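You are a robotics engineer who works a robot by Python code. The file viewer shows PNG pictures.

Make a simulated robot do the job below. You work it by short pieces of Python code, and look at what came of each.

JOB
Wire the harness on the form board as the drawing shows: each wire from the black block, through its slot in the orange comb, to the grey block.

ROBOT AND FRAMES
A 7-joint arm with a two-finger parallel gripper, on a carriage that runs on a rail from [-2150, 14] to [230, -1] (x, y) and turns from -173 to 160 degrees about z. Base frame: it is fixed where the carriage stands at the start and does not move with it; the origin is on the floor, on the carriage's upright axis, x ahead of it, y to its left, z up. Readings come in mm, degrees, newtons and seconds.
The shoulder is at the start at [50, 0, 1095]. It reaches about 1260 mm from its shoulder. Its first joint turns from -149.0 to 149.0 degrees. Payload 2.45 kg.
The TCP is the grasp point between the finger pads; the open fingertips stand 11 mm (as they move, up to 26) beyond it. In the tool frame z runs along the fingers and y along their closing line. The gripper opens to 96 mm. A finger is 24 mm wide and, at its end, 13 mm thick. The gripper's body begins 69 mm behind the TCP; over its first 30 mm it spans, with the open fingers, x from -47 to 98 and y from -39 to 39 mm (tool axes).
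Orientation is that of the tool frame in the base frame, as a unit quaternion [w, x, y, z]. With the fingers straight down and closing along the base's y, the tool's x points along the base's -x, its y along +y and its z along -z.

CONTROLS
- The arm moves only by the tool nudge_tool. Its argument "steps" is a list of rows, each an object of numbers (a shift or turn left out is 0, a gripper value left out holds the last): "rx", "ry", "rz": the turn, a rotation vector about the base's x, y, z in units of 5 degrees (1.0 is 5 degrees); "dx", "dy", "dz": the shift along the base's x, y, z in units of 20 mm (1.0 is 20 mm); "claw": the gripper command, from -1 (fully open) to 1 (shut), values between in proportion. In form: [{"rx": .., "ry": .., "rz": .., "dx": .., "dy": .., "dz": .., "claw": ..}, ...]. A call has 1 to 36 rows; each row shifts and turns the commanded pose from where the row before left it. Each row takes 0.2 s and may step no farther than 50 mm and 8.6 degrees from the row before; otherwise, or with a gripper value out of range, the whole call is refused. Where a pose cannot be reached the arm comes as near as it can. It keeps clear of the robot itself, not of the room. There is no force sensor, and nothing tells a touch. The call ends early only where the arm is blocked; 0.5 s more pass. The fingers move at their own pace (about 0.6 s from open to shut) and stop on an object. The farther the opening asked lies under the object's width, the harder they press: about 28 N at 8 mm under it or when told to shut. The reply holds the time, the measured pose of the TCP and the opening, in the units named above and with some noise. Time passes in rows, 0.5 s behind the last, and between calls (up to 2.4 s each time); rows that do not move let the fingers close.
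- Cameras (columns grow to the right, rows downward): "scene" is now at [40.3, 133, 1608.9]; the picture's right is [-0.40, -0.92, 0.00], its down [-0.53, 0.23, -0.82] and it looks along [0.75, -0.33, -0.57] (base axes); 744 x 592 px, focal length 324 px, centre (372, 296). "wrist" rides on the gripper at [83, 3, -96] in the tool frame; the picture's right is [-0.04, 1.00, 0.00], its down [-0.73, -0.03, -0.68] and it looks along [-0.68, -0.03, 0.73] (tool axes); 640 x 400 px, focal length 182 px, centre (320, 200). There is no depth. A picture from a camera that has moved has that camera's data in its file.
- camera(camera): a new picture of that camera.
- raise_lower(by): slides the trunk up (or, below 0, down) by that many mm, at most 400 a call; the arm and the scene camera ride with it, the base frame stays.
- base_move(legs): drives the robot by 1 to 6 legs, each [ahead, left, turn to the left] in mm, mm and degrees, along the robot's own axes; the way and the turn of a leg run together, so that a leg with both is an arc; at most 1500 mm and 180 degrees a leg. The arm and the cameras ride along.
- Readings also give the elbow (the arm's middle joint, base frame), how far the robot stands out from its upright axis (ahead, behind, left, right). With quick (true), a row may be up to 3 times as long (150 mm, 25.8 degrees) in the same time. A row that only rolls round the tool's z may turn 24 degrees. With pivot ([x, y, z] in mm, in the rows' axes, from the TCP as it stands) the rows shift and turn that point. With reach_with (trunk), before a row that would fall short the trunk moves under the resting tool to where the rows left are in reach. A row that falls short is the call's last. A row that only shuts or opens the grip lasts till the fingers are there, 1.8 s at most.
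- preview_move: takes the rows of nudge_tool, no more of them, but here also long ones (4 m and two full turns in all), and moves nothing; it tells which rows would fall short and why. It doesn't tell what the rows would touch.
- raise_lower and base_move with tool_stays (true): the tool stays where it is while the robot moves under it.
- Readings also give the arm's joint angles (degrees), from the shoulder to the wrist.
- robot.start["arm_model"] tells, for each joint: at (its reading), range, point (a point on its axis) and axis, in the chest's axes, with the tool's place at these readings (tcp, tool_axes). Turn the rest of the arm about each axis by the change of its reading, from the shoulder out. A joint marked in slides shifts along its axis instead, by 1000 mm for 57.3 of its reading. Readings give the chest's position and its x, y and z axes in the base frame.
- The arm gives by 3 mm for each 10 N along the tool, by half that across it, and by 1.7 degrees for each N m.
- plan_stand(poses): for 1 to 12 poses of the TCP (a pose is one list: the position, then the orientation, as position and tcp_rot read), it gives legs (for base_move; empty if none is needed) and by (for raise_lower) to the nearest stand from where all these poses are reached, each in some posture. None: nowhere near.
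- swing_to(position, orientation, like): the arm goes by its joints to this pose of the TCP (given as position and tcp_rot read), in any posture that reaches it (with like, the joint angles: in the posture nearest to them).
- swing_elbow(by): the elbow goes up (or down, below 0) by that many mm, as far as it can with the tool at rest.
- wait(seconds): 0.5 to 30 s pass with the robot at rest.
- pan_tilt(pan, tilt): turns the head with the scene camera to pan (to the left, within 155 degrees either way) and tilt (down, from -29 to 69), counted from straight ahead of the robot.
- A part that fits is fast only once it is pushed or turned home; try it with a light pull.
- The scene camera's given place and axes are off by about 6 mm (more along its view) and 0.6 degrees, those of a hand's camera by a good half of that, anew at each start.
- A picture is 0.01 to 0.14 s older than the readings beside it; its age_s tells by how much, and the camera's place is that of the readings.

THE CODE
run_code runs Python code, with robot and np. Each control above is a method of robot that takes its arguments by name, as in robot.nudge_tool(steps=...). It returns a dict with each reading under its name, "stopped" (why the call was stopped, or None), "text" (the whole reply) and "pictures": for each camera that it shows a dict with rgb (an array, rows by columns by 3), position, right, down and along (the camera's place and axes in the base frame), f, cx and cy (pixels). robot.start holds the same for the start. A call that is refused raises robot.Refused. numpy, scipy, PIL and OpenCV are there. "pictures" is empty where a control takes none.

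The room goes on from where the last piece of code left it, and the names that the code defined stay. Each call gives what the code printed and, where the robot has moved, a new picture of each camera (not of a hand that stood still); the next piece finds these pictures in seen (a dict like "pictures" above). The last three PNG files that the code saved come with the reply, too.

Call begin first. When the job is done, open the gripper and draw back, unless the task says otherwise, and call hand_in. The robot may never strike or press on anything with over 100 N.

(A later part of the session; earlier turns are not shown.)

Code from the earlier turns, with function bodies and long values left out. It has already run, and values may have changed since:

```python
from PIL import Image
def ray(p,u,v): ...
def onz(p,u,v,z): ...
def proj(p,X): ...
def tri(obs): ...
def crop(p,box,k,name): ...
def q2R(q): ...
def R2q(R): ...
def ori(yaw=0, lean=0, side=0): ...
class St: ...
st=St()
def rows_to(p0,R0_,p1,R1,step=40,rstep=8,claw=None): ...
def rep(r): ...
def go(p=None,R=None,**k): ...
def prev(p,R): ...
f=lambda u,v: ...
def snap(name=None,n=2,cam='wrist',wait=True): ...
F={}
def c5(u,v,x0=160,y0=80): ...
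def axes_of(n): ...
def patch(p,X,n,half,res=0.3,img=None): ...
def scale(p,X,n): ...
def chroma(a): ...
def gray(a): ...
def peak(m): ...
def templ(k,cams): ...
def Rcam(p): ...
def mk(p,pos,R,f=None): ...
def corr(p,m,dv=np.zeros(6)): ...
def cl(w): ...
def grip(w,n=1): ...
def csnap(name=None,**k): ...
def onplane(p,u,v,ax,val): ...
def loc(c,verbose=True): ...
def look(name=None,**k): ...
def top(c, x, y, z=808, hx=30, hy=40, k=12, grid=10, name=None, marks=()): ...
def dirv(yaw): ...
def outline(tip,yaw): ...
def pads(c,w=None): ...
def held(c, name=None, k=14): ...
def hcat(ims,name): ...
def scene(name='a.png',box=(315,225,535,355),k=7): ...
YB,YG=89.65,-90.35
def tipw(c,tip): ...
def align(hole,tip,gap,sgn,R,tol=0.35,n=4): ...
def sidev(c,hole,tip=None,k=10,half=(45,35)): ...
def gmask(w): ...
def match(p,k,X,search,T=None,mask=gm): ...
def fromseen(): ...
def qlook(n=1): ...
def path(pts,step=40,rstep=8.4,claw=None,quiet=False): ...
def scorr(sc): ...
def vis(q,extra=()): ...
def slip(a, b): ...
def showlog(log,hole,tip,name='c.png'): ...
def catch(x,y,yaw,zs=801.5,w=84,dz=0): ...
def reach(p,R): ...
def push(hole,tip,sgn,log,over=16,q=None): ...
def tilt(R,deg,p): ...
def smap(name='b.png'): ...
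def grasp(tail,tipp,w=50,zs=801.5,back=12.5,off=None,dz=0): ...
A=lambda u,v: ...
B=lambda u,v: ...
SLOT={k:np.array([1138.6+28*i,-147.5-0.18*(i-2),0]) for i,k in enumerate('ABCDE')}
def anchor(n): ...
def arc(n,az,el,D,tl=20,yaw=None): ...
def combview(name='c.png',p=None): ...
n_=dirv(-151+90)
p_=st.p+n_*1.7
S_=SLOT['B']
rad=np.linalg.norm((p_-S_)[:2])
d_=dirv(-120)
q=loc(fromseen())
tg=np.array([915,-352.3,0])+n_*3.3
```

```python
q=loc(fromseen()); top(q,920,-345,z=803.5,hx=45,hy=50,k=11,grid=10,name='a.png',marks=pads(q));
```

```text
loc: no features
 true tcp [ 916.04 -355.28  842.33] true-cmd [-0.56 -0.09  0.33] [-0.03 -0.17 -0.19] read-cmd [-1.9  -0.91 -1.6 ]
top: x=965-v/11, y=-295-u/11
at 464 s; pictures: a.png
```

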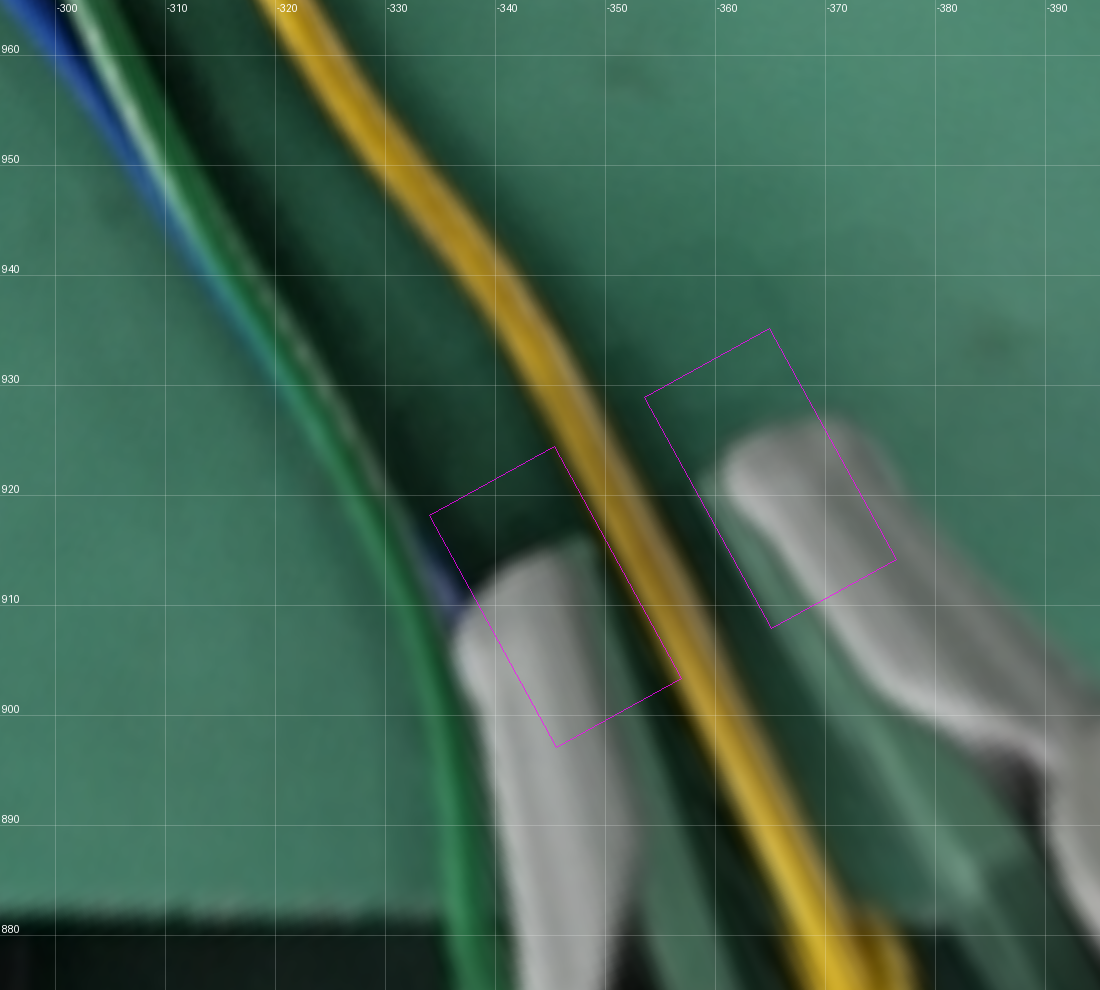

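```python
def pinch(p_,z=825.2):
    p_=np.array([p_[0],p_[1],z])
    r=path([(p_+[0,0,8],None,9),(p_,None,4),('hold',1),('w',0),('hold',1),(p_+[0,0,14],None,7)])
    if r['grip_width']<0.6: raise RuntimeError('nothing pinched')
def laydown(S_,az0,az1,rad):
    d_=dirv(az1); am=(az0+az1)/2
    path([(S_+dirv(az0)*(rad-8)+[0,0,888],None,20),(S_+dirv(am)*(rad-8)+[0,0,890],ori(am,0),22),(S_+d_*(rad-6)+[0,0,885],ori(az1,0),22),('hold',2),(S_+d_*(rad-4)+[0,0,865],None,12),(S_+d_*(rad-26)+[0,0,828],None,12),('hold',1)])
    q=qlook(); crop(q,(200,80,440,240),5,'c.png')
    path([('w',20),(st.p+[0,0,22],None,22),('set',84),(st.p+d_*45+[0,0,45],None,30)])
p_=st.p-n_*0.3
pinch(p_)
v=(p_-S_)[:2]; laydown(S_,np.degrees(np.arctan2(v[1],v[0])),-120,np.linalg.norm(v))
```

```text
t 474.1 pos [914.1, -356.1, 838.7] err [-2.35 -1.18 -0.5 ] rerr [ 0.06 -0.22 -0.04] grip 2.6 stop None
t 478.5 pos [1015.8, -406.5, 828.4] err [-1.26 -0.18  0.4 ] rerr [ 0.26  0.02 -0.16] grip 2.6 stop None
 loc 2 ['gh1', 'gl1'] d [ 0.7  -0.07 -0.08 -0.02  0.02  0.05] maxres 0.11
 true tcp [1015.63 -405.26  827.46] true-cmd [-1.44  1.06 -0.54] [ 0.17 -0.11 -0.17] read-cmd [-1.26 -0.18  0.4 ]
t 481.7 pos [994.2, -444.4, 873.8] err [-0.36  0.9   0.8 ] rerr [ 0.21 -0.14  0.  ] grip 83.7 stop None
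at 482 s; pictures: scene, wrist, c.png
```

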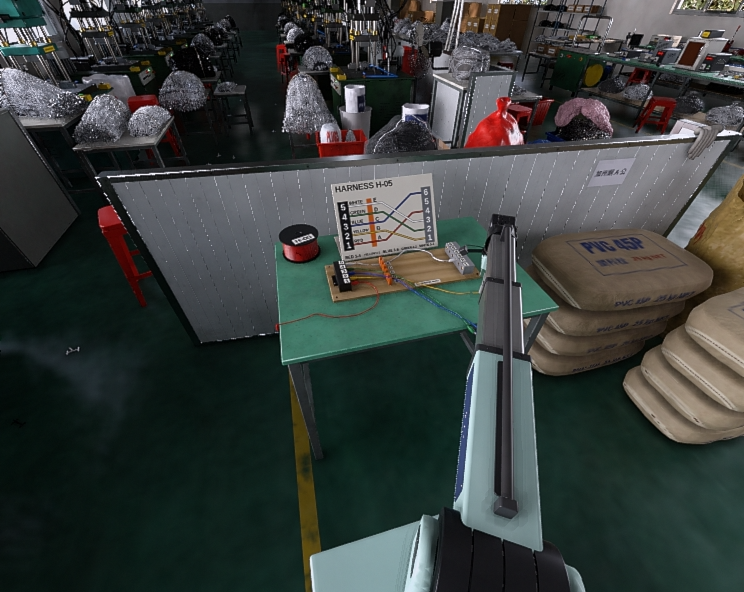

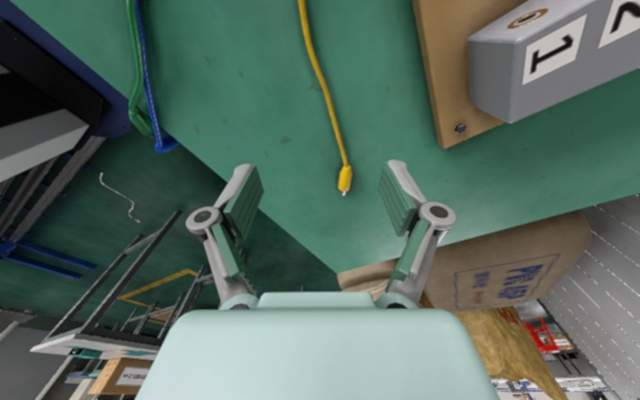

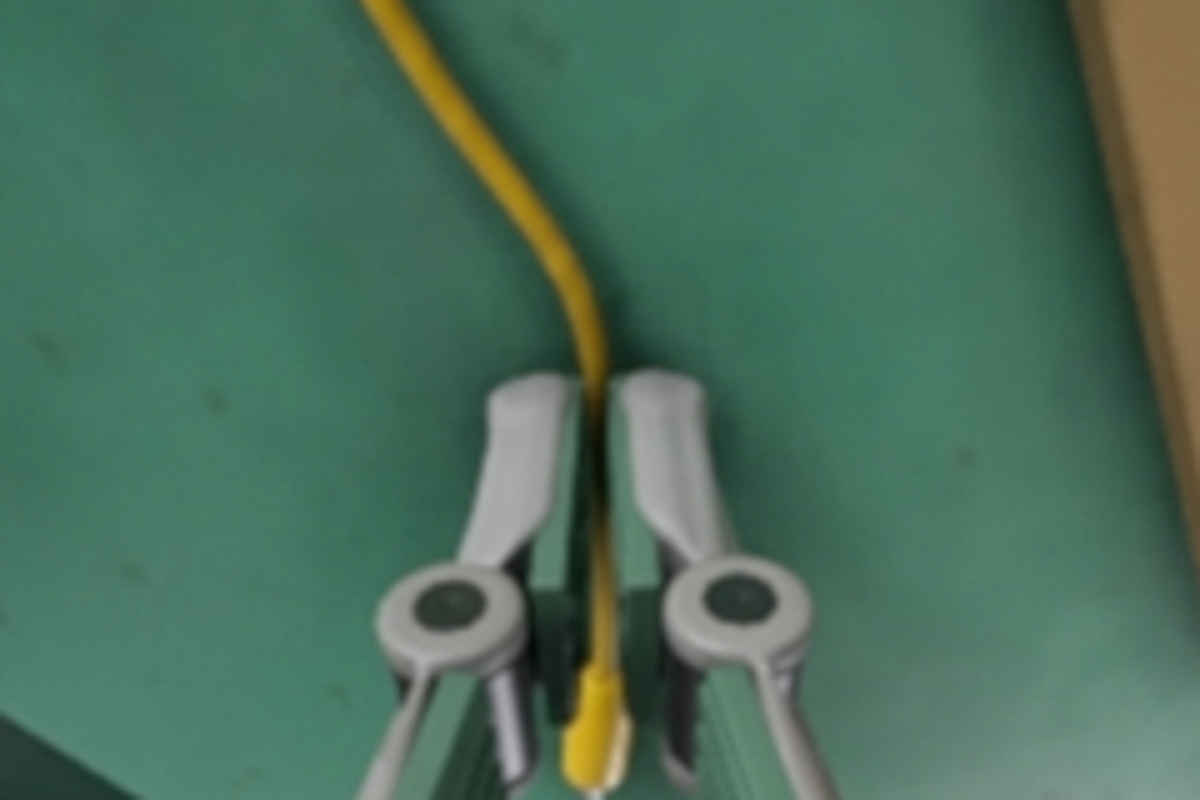

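```python
q=loc(fromseen()); top(q,990,-450,z=807.5,hx=90,hy=100,k=6,grid=10,name='a.png'); smap()
```

```text
loc: no features
 true tcp [ 993.8  -445.17  873.11] true-cmd [-0.77  0.12  0.11] [ 0.13 -0.08 -0.16] read-cmd [-0.36  0.9   0.8 ]
top: x=1080-v/6, y=-350-u/6
top: x=1360-v/1.7, y=310-u/1.7
at 482 s; pictures: a.png, b.png
```

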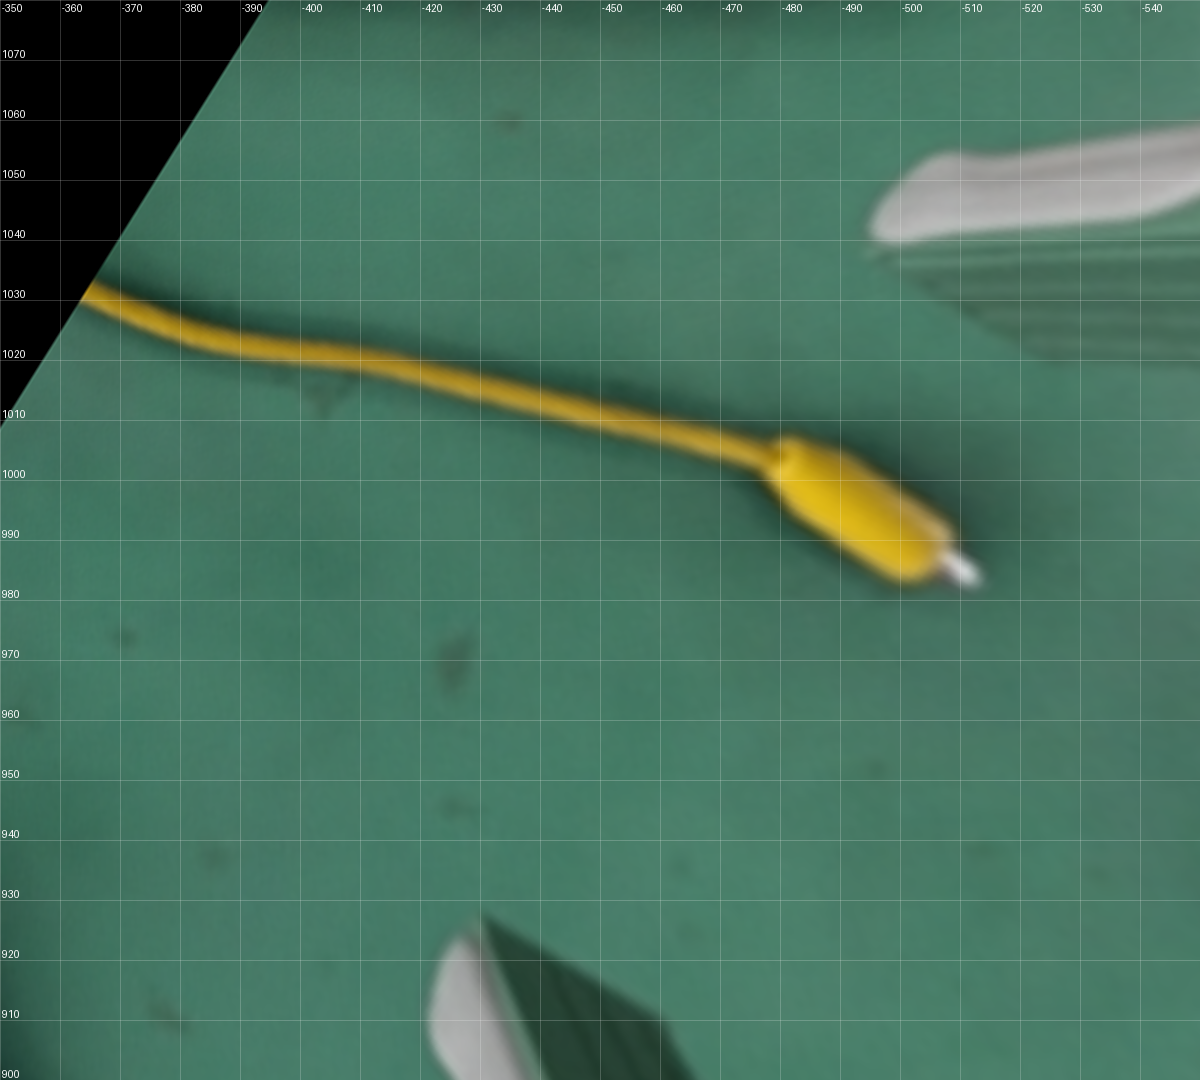

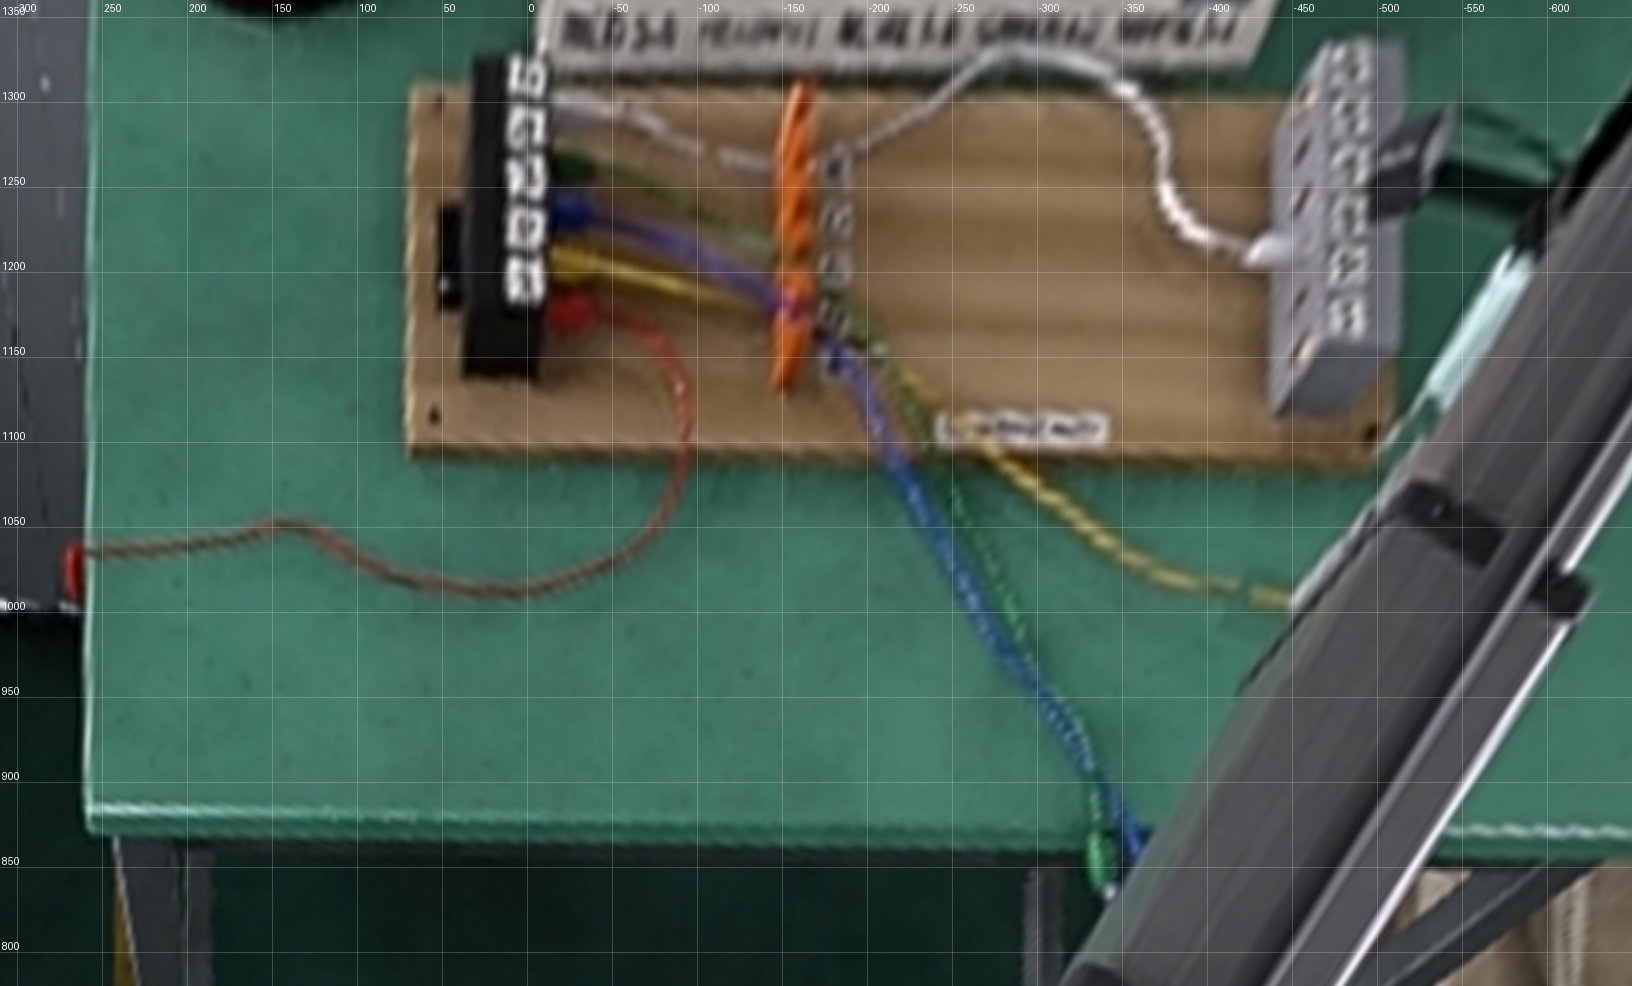

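```python
q=qlook()
print(q['pt'], st.p)
```

```text
 loc: no features
 true tcp [ 993.9  -445.17  873.01] true-cmd [-0.66  0.13  0.01] [ 0.13 -0.08 -0.16] read-cmd [-0.36  0.9   0.8 ]
[ 993.9  -445.17  873.01] [ 994.56 -445.3   873.  ]
at 485 s; pictures: none, as the robot has not moved
```

```python
top(q,995,-485,808,hx=60,hy=70,k=7,name='a.png',marks=pads(q))
Image.fromarray(q['rgb']).resize((1280,800)).save('b.png')
```

```text
top: x=1055-v/7, y=-415-u/7
at 485 s; pictures: a.png, b.png
```

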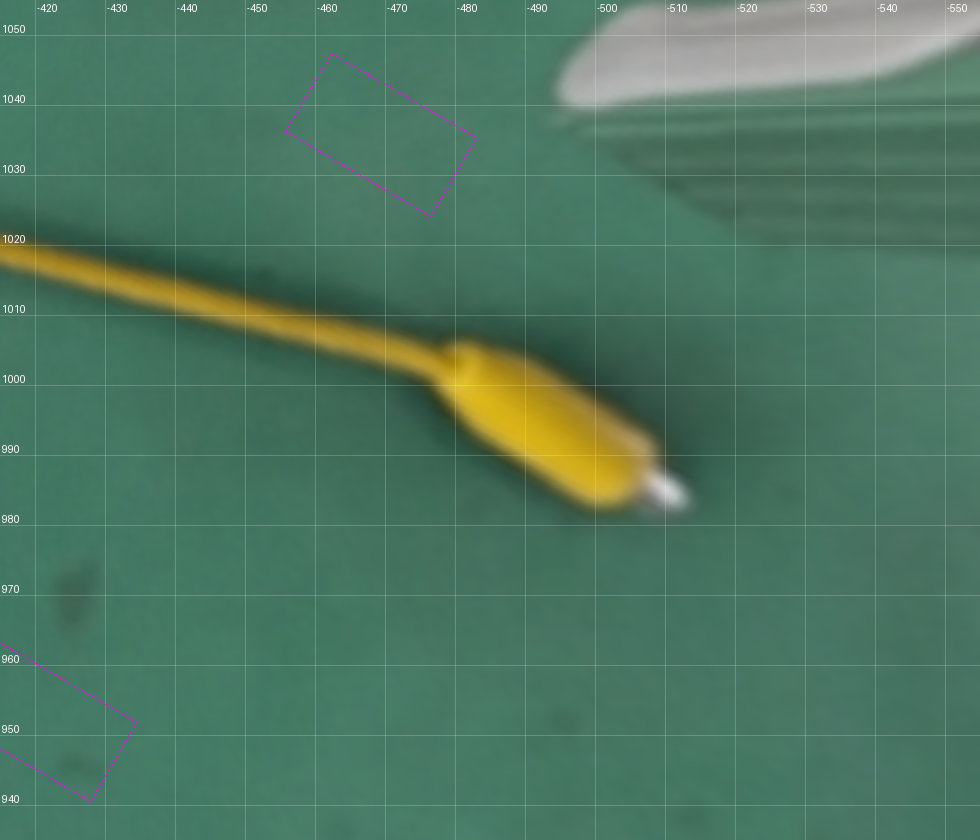

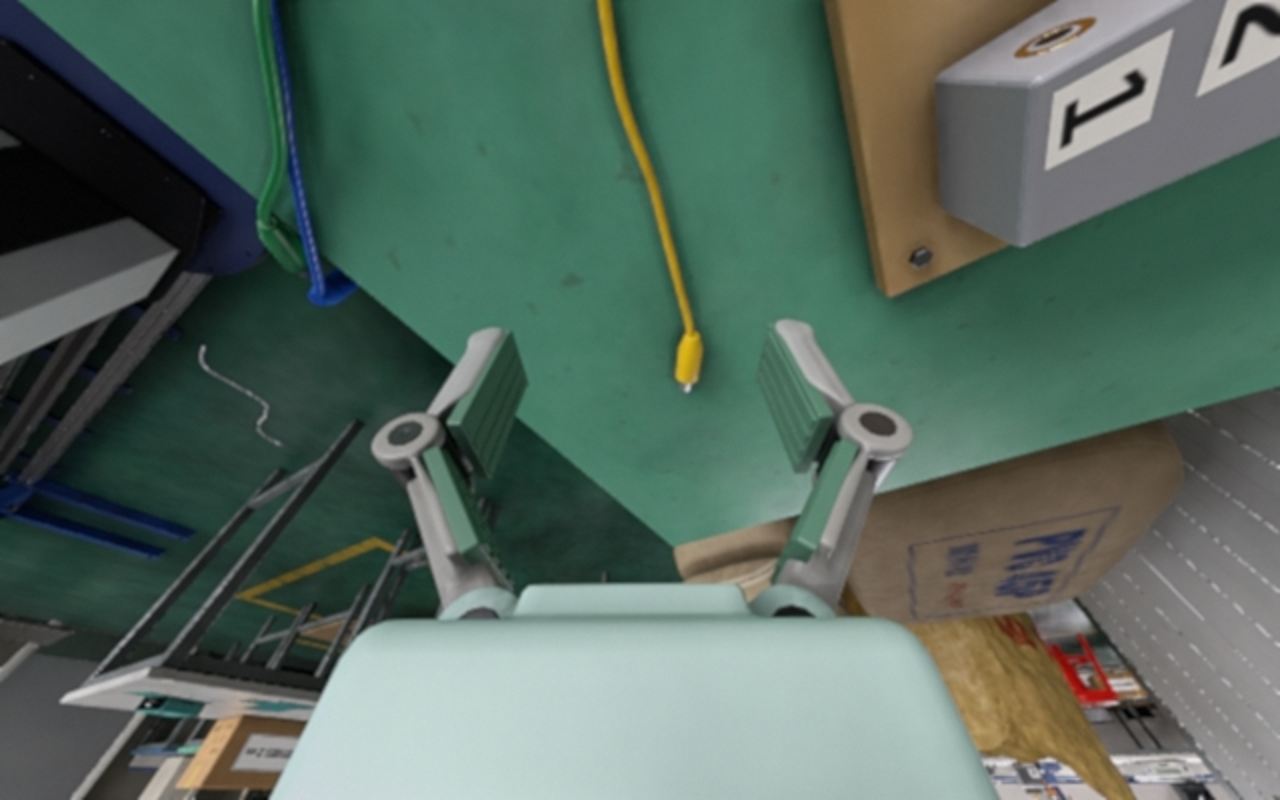

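```python
grasp((1003.3,-479.2),(983.5,-513),w=70)
path([(st.p+[3,4,22],None,12),('hold',1)])
q=qlook(); vis(q)
```

```text
len 39.17243929090961 yaw -120.36172146162625 at [ 996.98 -489.99] off [-0.46  0.09  0.01]
t 490.2 pos [996.5, -489.0, 827.2] err [-0.95  1.07 -2.  ] rerr [ 0.26  0.01 -0.05] grip 11.2 stop None
t 491.5 pos [999.2, -486.1, 850.6] err [-1.25 -0.03 -0.6 ] rerr [ 0.21 -0.14 -0.05] grip 11.2 stop None
 loc: no features
 true tcp [1000.26 -485.99  851.46] true-cmd [-0.18  0.08  0.26] [ 0.18 -0.07 -0.31] read-cmd [-1.25 -0.03 -0.6 ]
at 493 s; pictures: scene, wrist, a.png
```

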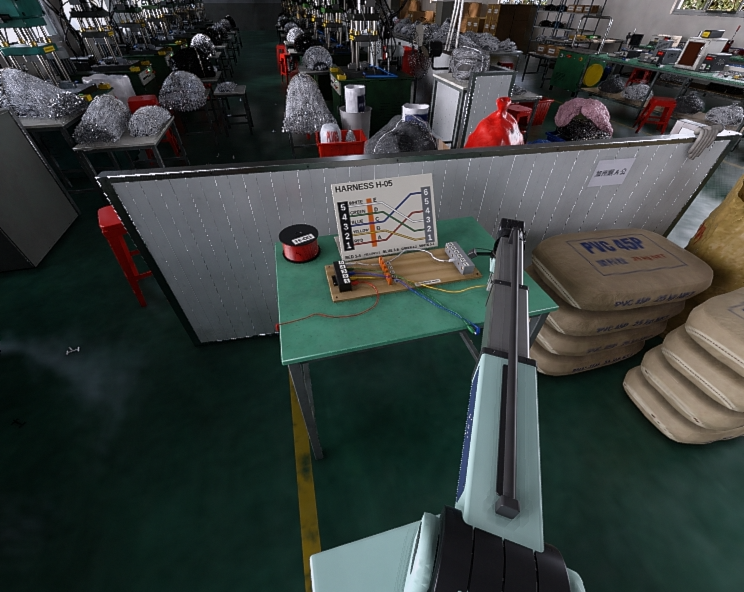

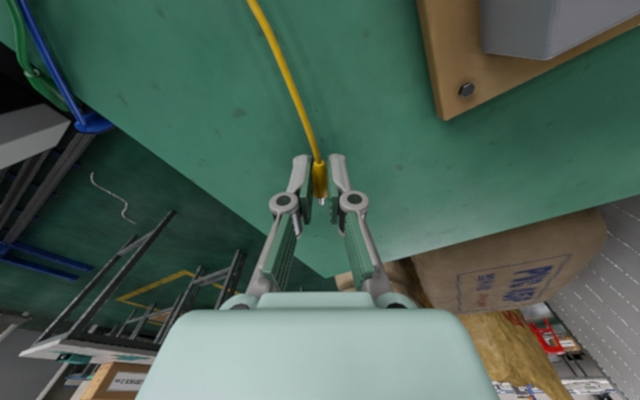

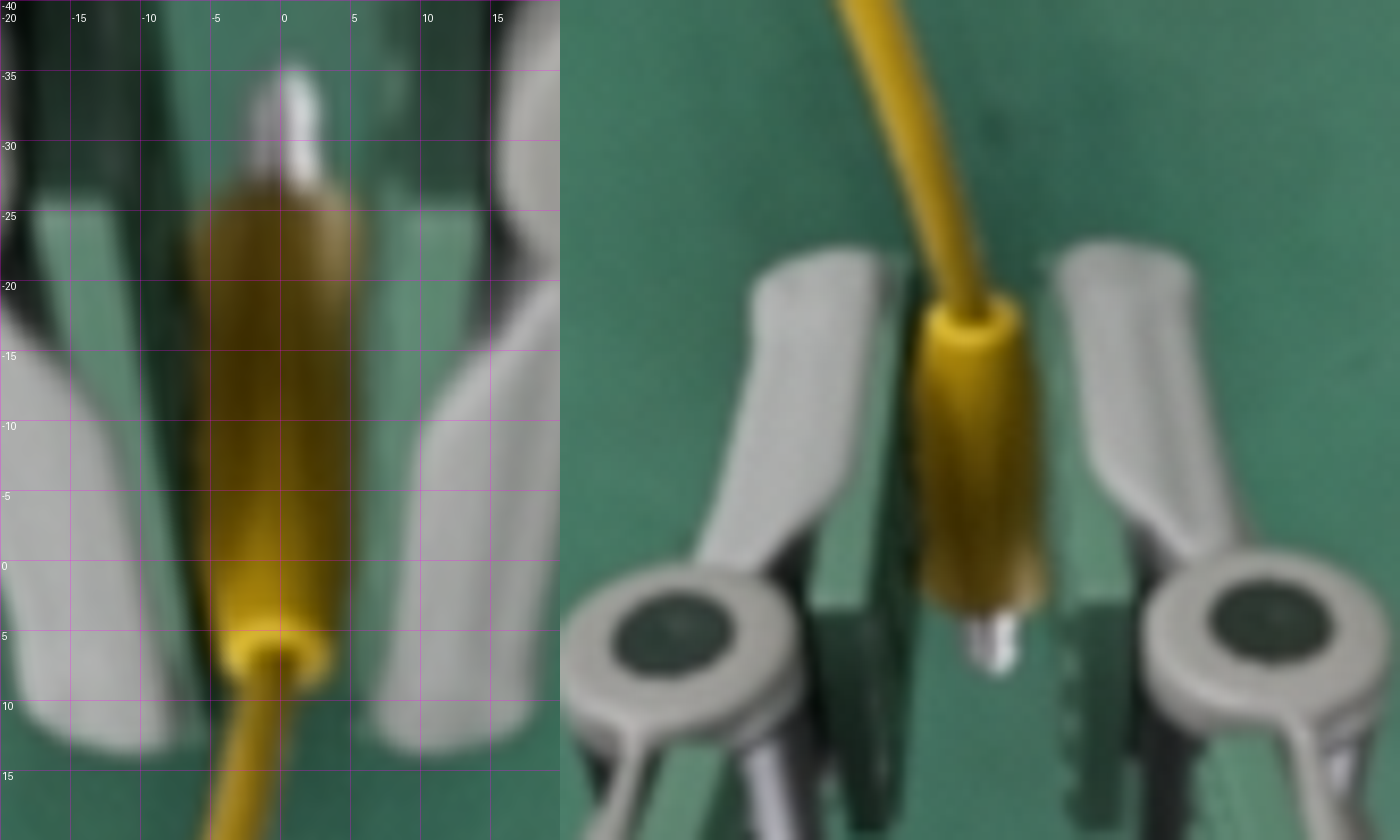

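```python
p0=st.p.copy(); p0[2]=828.8
path([(p0+[0,0,4],None,10),(p0,None,4),('hold',1)])
q1=qlook()
path([('w',16.5),(p0+dirv(-120.4)*3,None,4),('hold',1),('w',0),('hold',1)])
q2=qlook()
path([(st.p+[2,3,22],None,12),('hold',1)])
q=qlook()
hcat([held(q1),held(q2),held(q)],'a.png')
```

```text
t 496.8 pos [999.3, -487.6, 830.2] err [-1.15 -1.53  1.4 ] rerr [ 0.26  0.01 -0.05] grip 11.2 stop None
 loc: no features
 true tcp [ 999.86 -486.03  829.61] true-cmd [-0.59  0.04  0.81] [ 0.15 -0.05 -0.21] read-cmd [-1.15 -1.53  1.4 ]
t 499.7 pos [997.1, -489.1, 828.8] err [-1.83 -0.44  0.  ] rerr [ 0.26  0.01 -0.05] grip 11.2 stop None
 loc: no features
 true tcp [ 997.69 -486.89  829.94] true-cmd [-1.23  1.77  1.14] [ 0.17  0.02 -0.32] read-cmd [-1.83 -0.44  0.  ]
t 501.8 pos [999.2, -485.3, 851.9] err [-1.73  0.36  1.1 ] rerr [ 0.26  0.01 -0.05] grip 11.2 stop None
 loc: no features
 true tcp [1000.31 -485.23  851.23] true-cmd [-0.62  0.43  0.43] [ 0.09 -0.11 -0.33] read-cmd [-1.73  0.36  1.1 ]
at 503 s; pictures: scene, wrist, a.png
```

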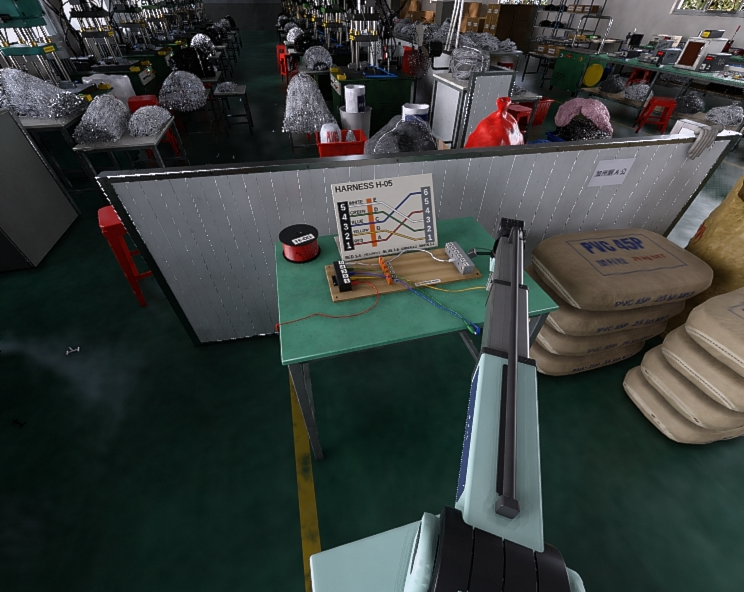

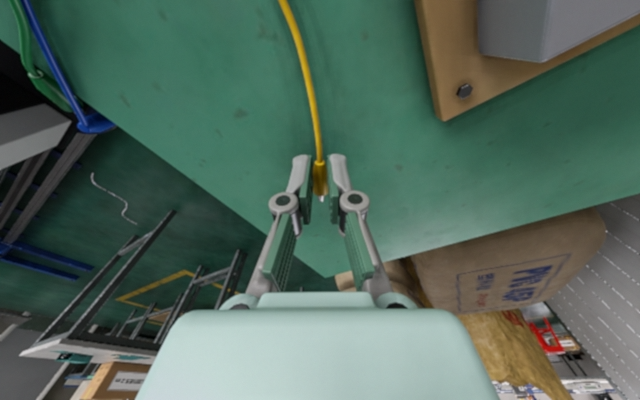

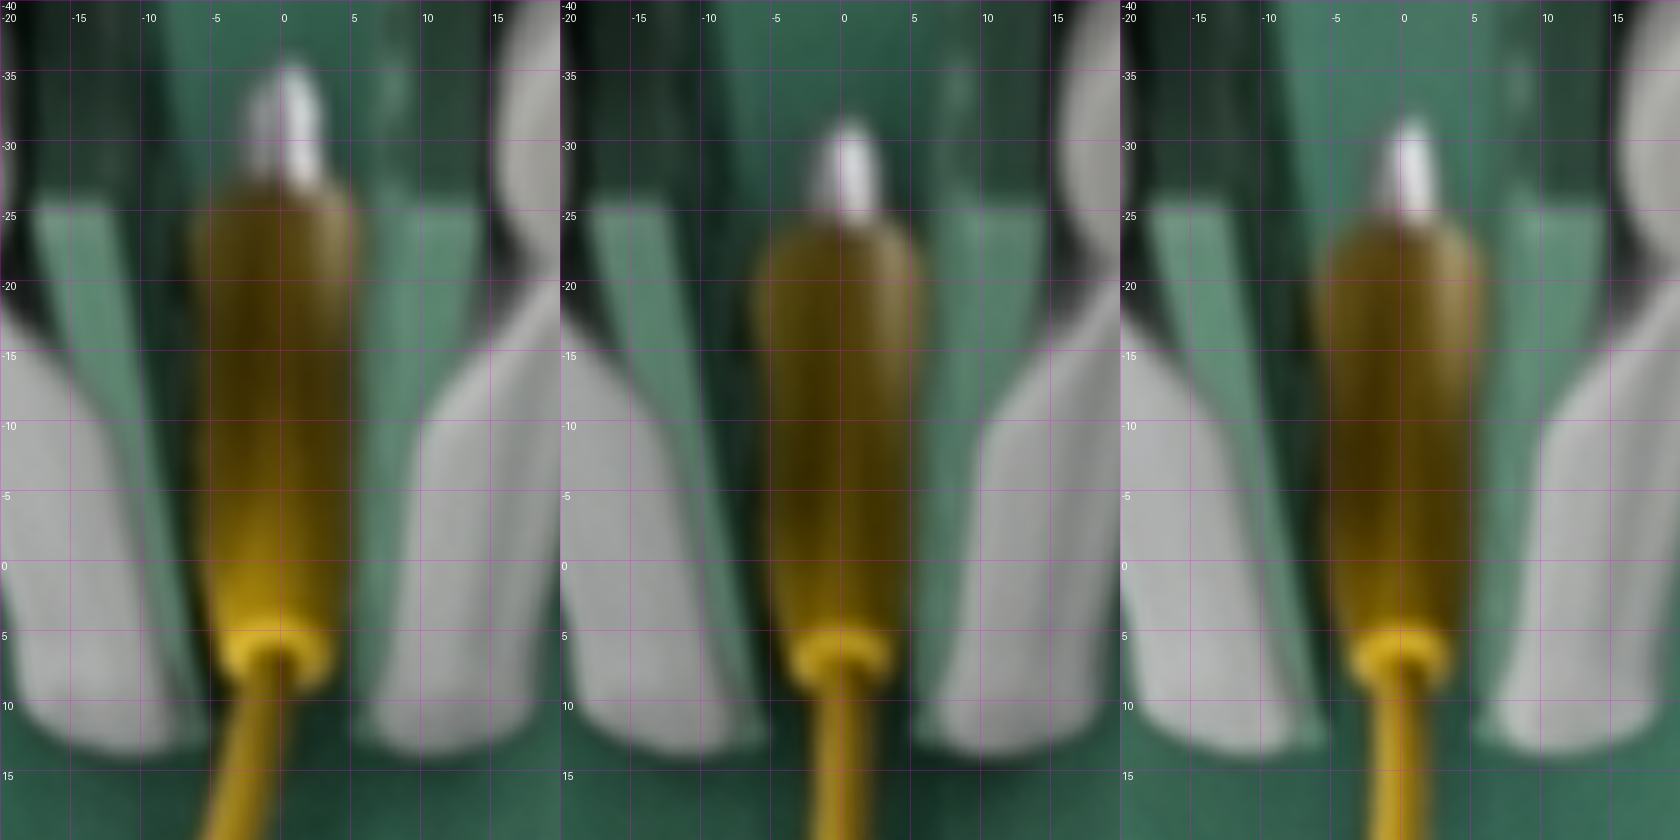

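```python
top(scorr(seen['scene']),1090,-220,z=812,hx=240,hy=300,k=2.6,grid=50,name='b.png')
crop(seen['scene'],(315,235,495,345),9,'c.png')
```

```text
top: x=1330-v/2.6, y=80-u/2.6
at 503 s; pictures: b.png, c.png
```

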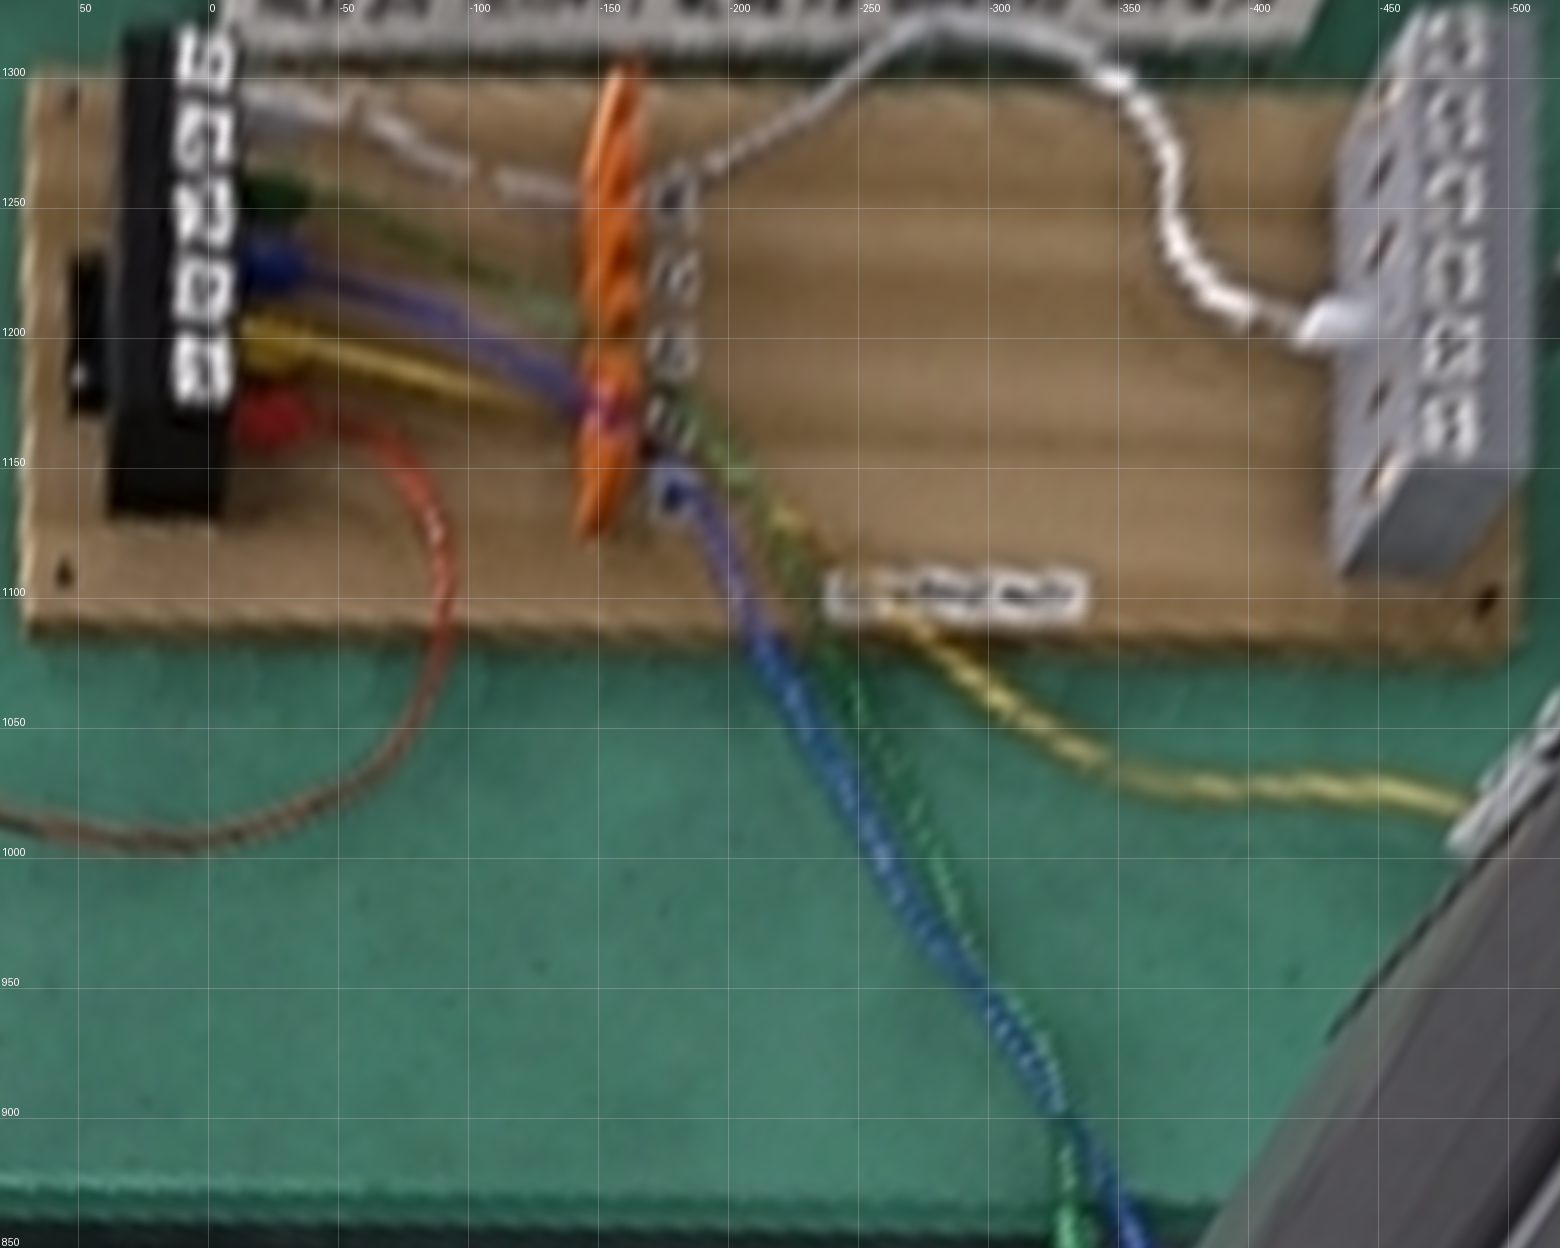

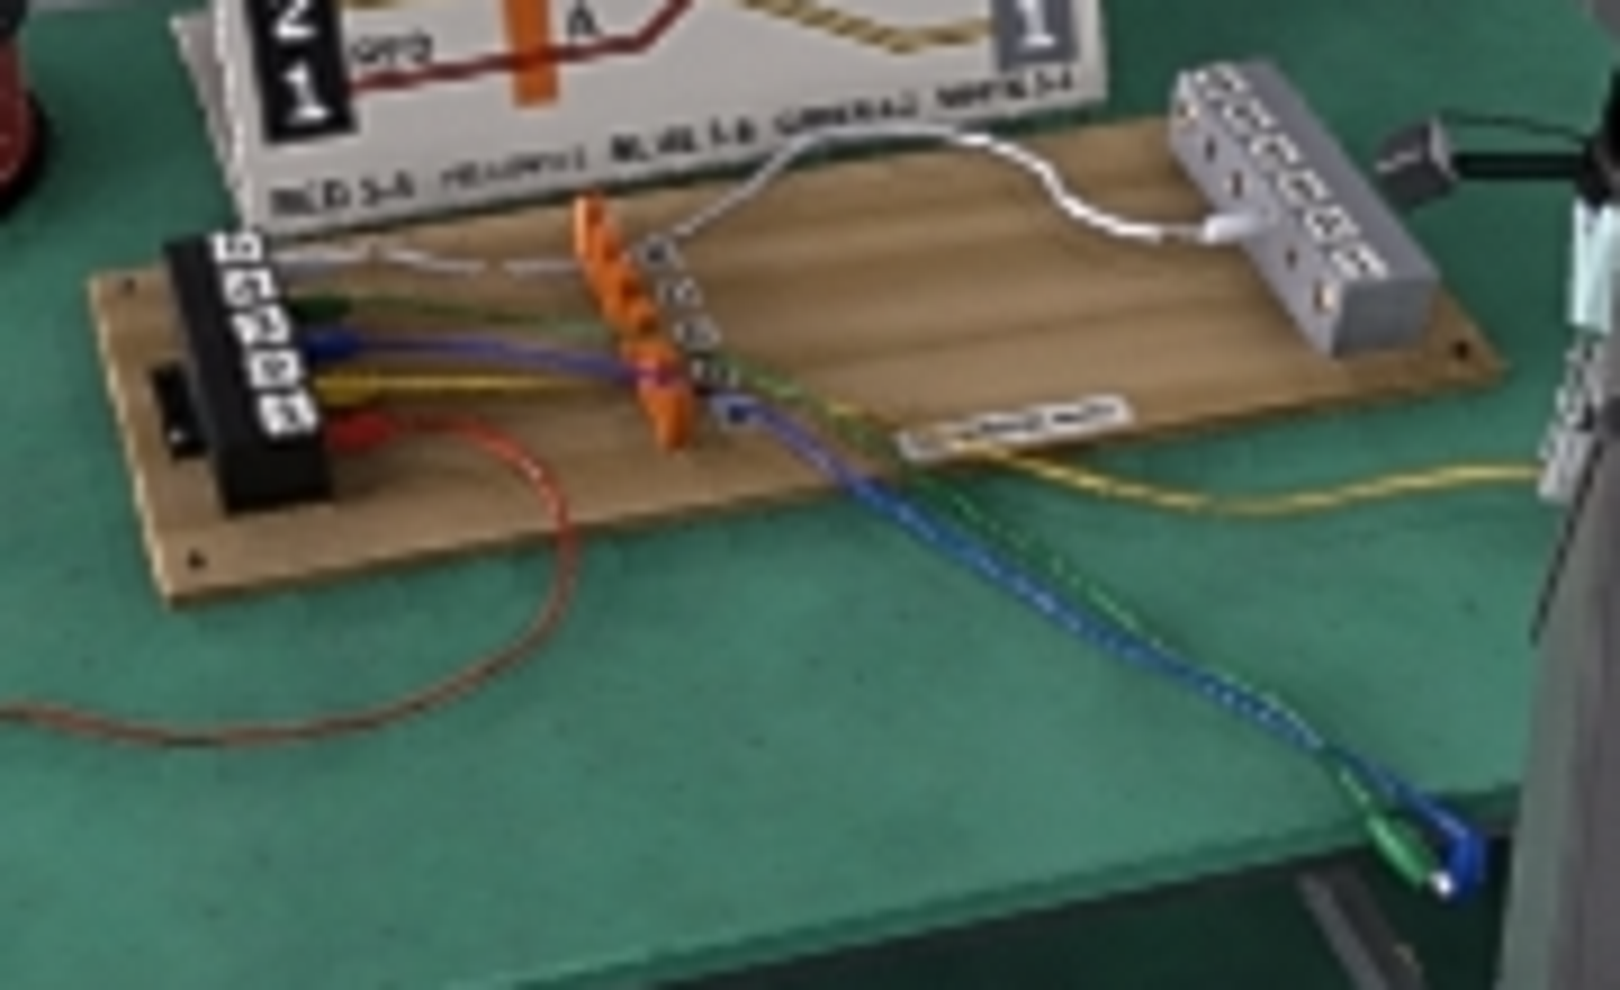

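```python
tip=np.array([-31.3,0.3,21.7])
R=ori(YG,0); P=F['gh1'][0]-R.apply(tip)+[0,7,0]
print(P,reach(P,R))
path([([1022,-462,856],ori(-104,0),22),([1050,-430,860],ori(-86,0),22),([1085,-400,861],ori(-78,0),22),([1110,-390,861],ori(-84,0),18),(P,R,10),('hold',1)])
```

```text
[1122.33 -393.51  859.19] (np.float64(934.5), np.float64(88.8))
t 508.9 pos [1121.5, -393.0, 858.2] err [-0.83  0.51 -0.99] rerr [ 0.16 -0.16 -0.05] grip 11.2 stop None
at 509 s; pictures: scene, wrist
```

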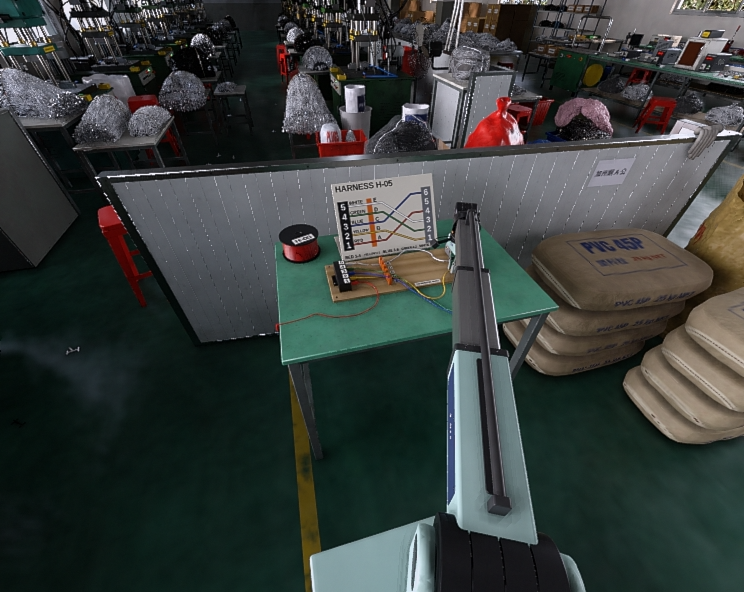

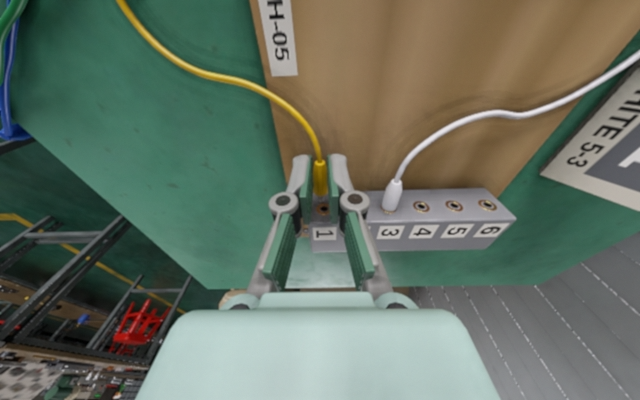

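```python
q=loc(fromseen()); print(F['gh1'][0]-tipw(q,tip))
hcat([held(q),sidev(q,'gh1',tip,k=12,half=(40,35))],'a.png')
```

```text
loc 9 ['gl1', 'gl3', 'gh4', 'gl4', 'gh5', 'gl5', 'gh6', 'gl6', 'H2'] d [-0.11 -0.96  0.54 -0.15 -0.07  0.  ] maxres 0.08
 true tcp [1120.31 -392.41  858.21] true-cmd [-2.02  1.1  -0.98] [-0.12 -0.24 -0.23] read-cmd [-0.83  0.51 -0.99]
[ 2.05 -8.06  0.92]
at 509 s; pictures: a.png
```

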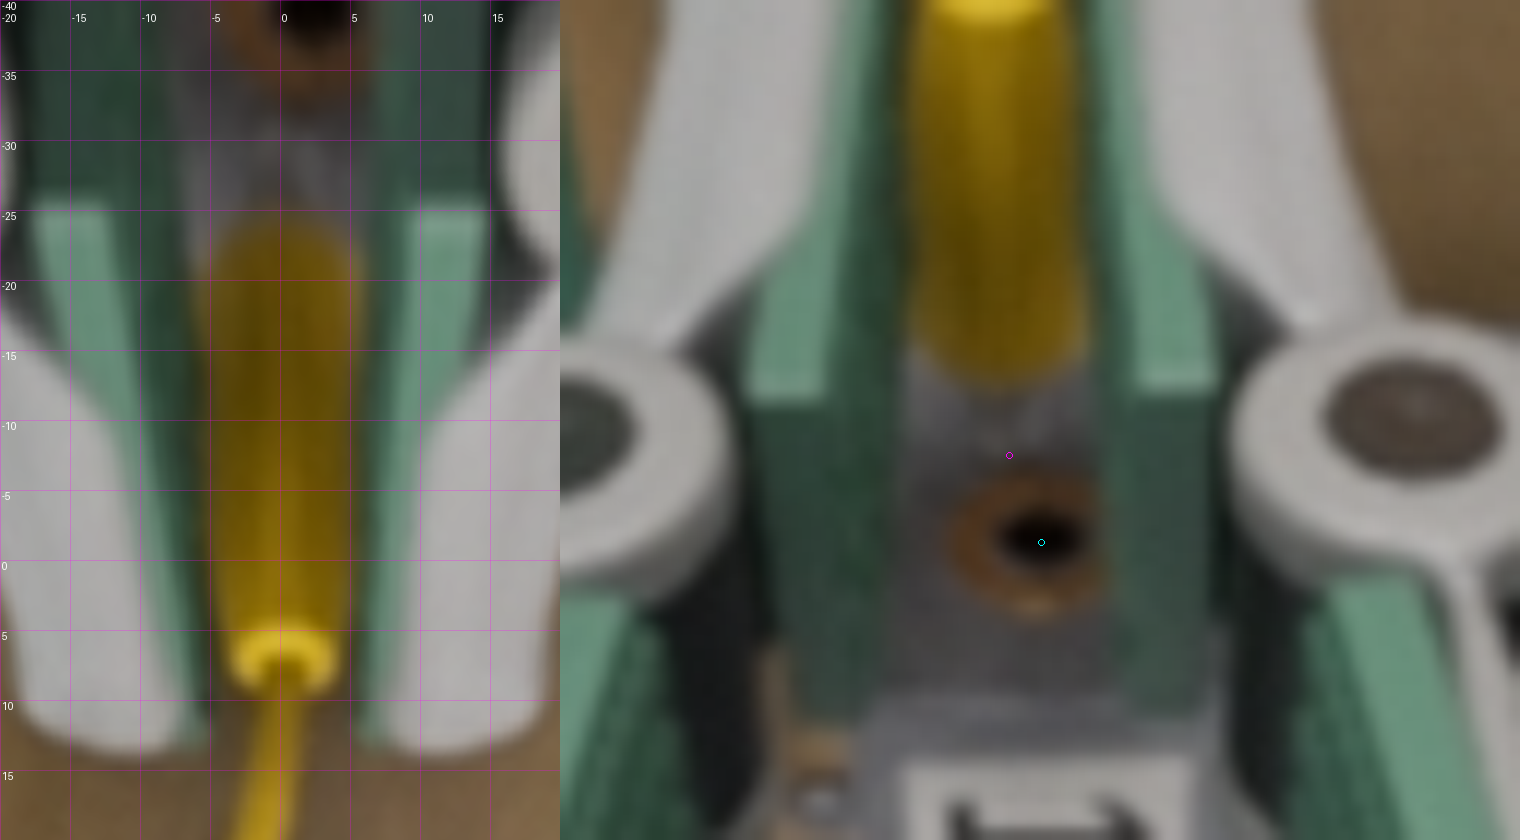

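```python
log=[]
try:
    ph=push('gh1',tip,-1,log,q=q)
finally:
    showlog(log[-4:],'gh1',tip)
```

```text
tip err [ 2.05 -3.06  0.92]
 loc 9 ['gl1', 'gl3', 'gh4', 'gl4', 'gh5', 'gl5', 'gh6', 'gl6', 'H2'] d [ 0.95  0.27 -0.62 -0.02 -0.12 -0.03] maxres 0.12
 true tcp [1123.09 -396.37  859.97] true-cmd [-1.29  0.19 -0.14] [-0.05 -0.23 -0.2 ] read-cmd [-2.48  0.16 -0.61]
  tip err [-0.73  0.89 -0.81]
 loc 7 ['gl3', 'gh4', 'gl4', 'gh5', 'gl5', 'gh6', 'gl6'] d [ 0.39  0.43  0.14 -0.01 -0.15  0.  ] maxres 0.13
 true tcp [1122.61 -411.75  859.07] true-cmd [-1.04  4.93 -0.23] [ 0.7  -0.05 -0.14] read-cmd [-1.25  4.57 -0.4 ]
  depth 10.974897589233251 slip (np.float64(0.0), 0.9867252111434937) lat [-0.22 10.97  0.5 ]
 loc 7 ['gl3', 'gh4', 'gl4', 'gh5', 'gl5', 'gh6', 'gl6'] d [-1.66 -0.28  0.74 -0.03 -0.13 -0.04] maxres 0.12
 true tcp [1122.62 -411.14  858.82] true-cmd [-1.02 -1.99 -0.48] [-0.31 -0.03 -0.41] read-cmd [-1.25 -2.65 -0.7 ]
  depth under pull 10.751503105613267
at 520 s; pictures: scene, wrist, c.png
```

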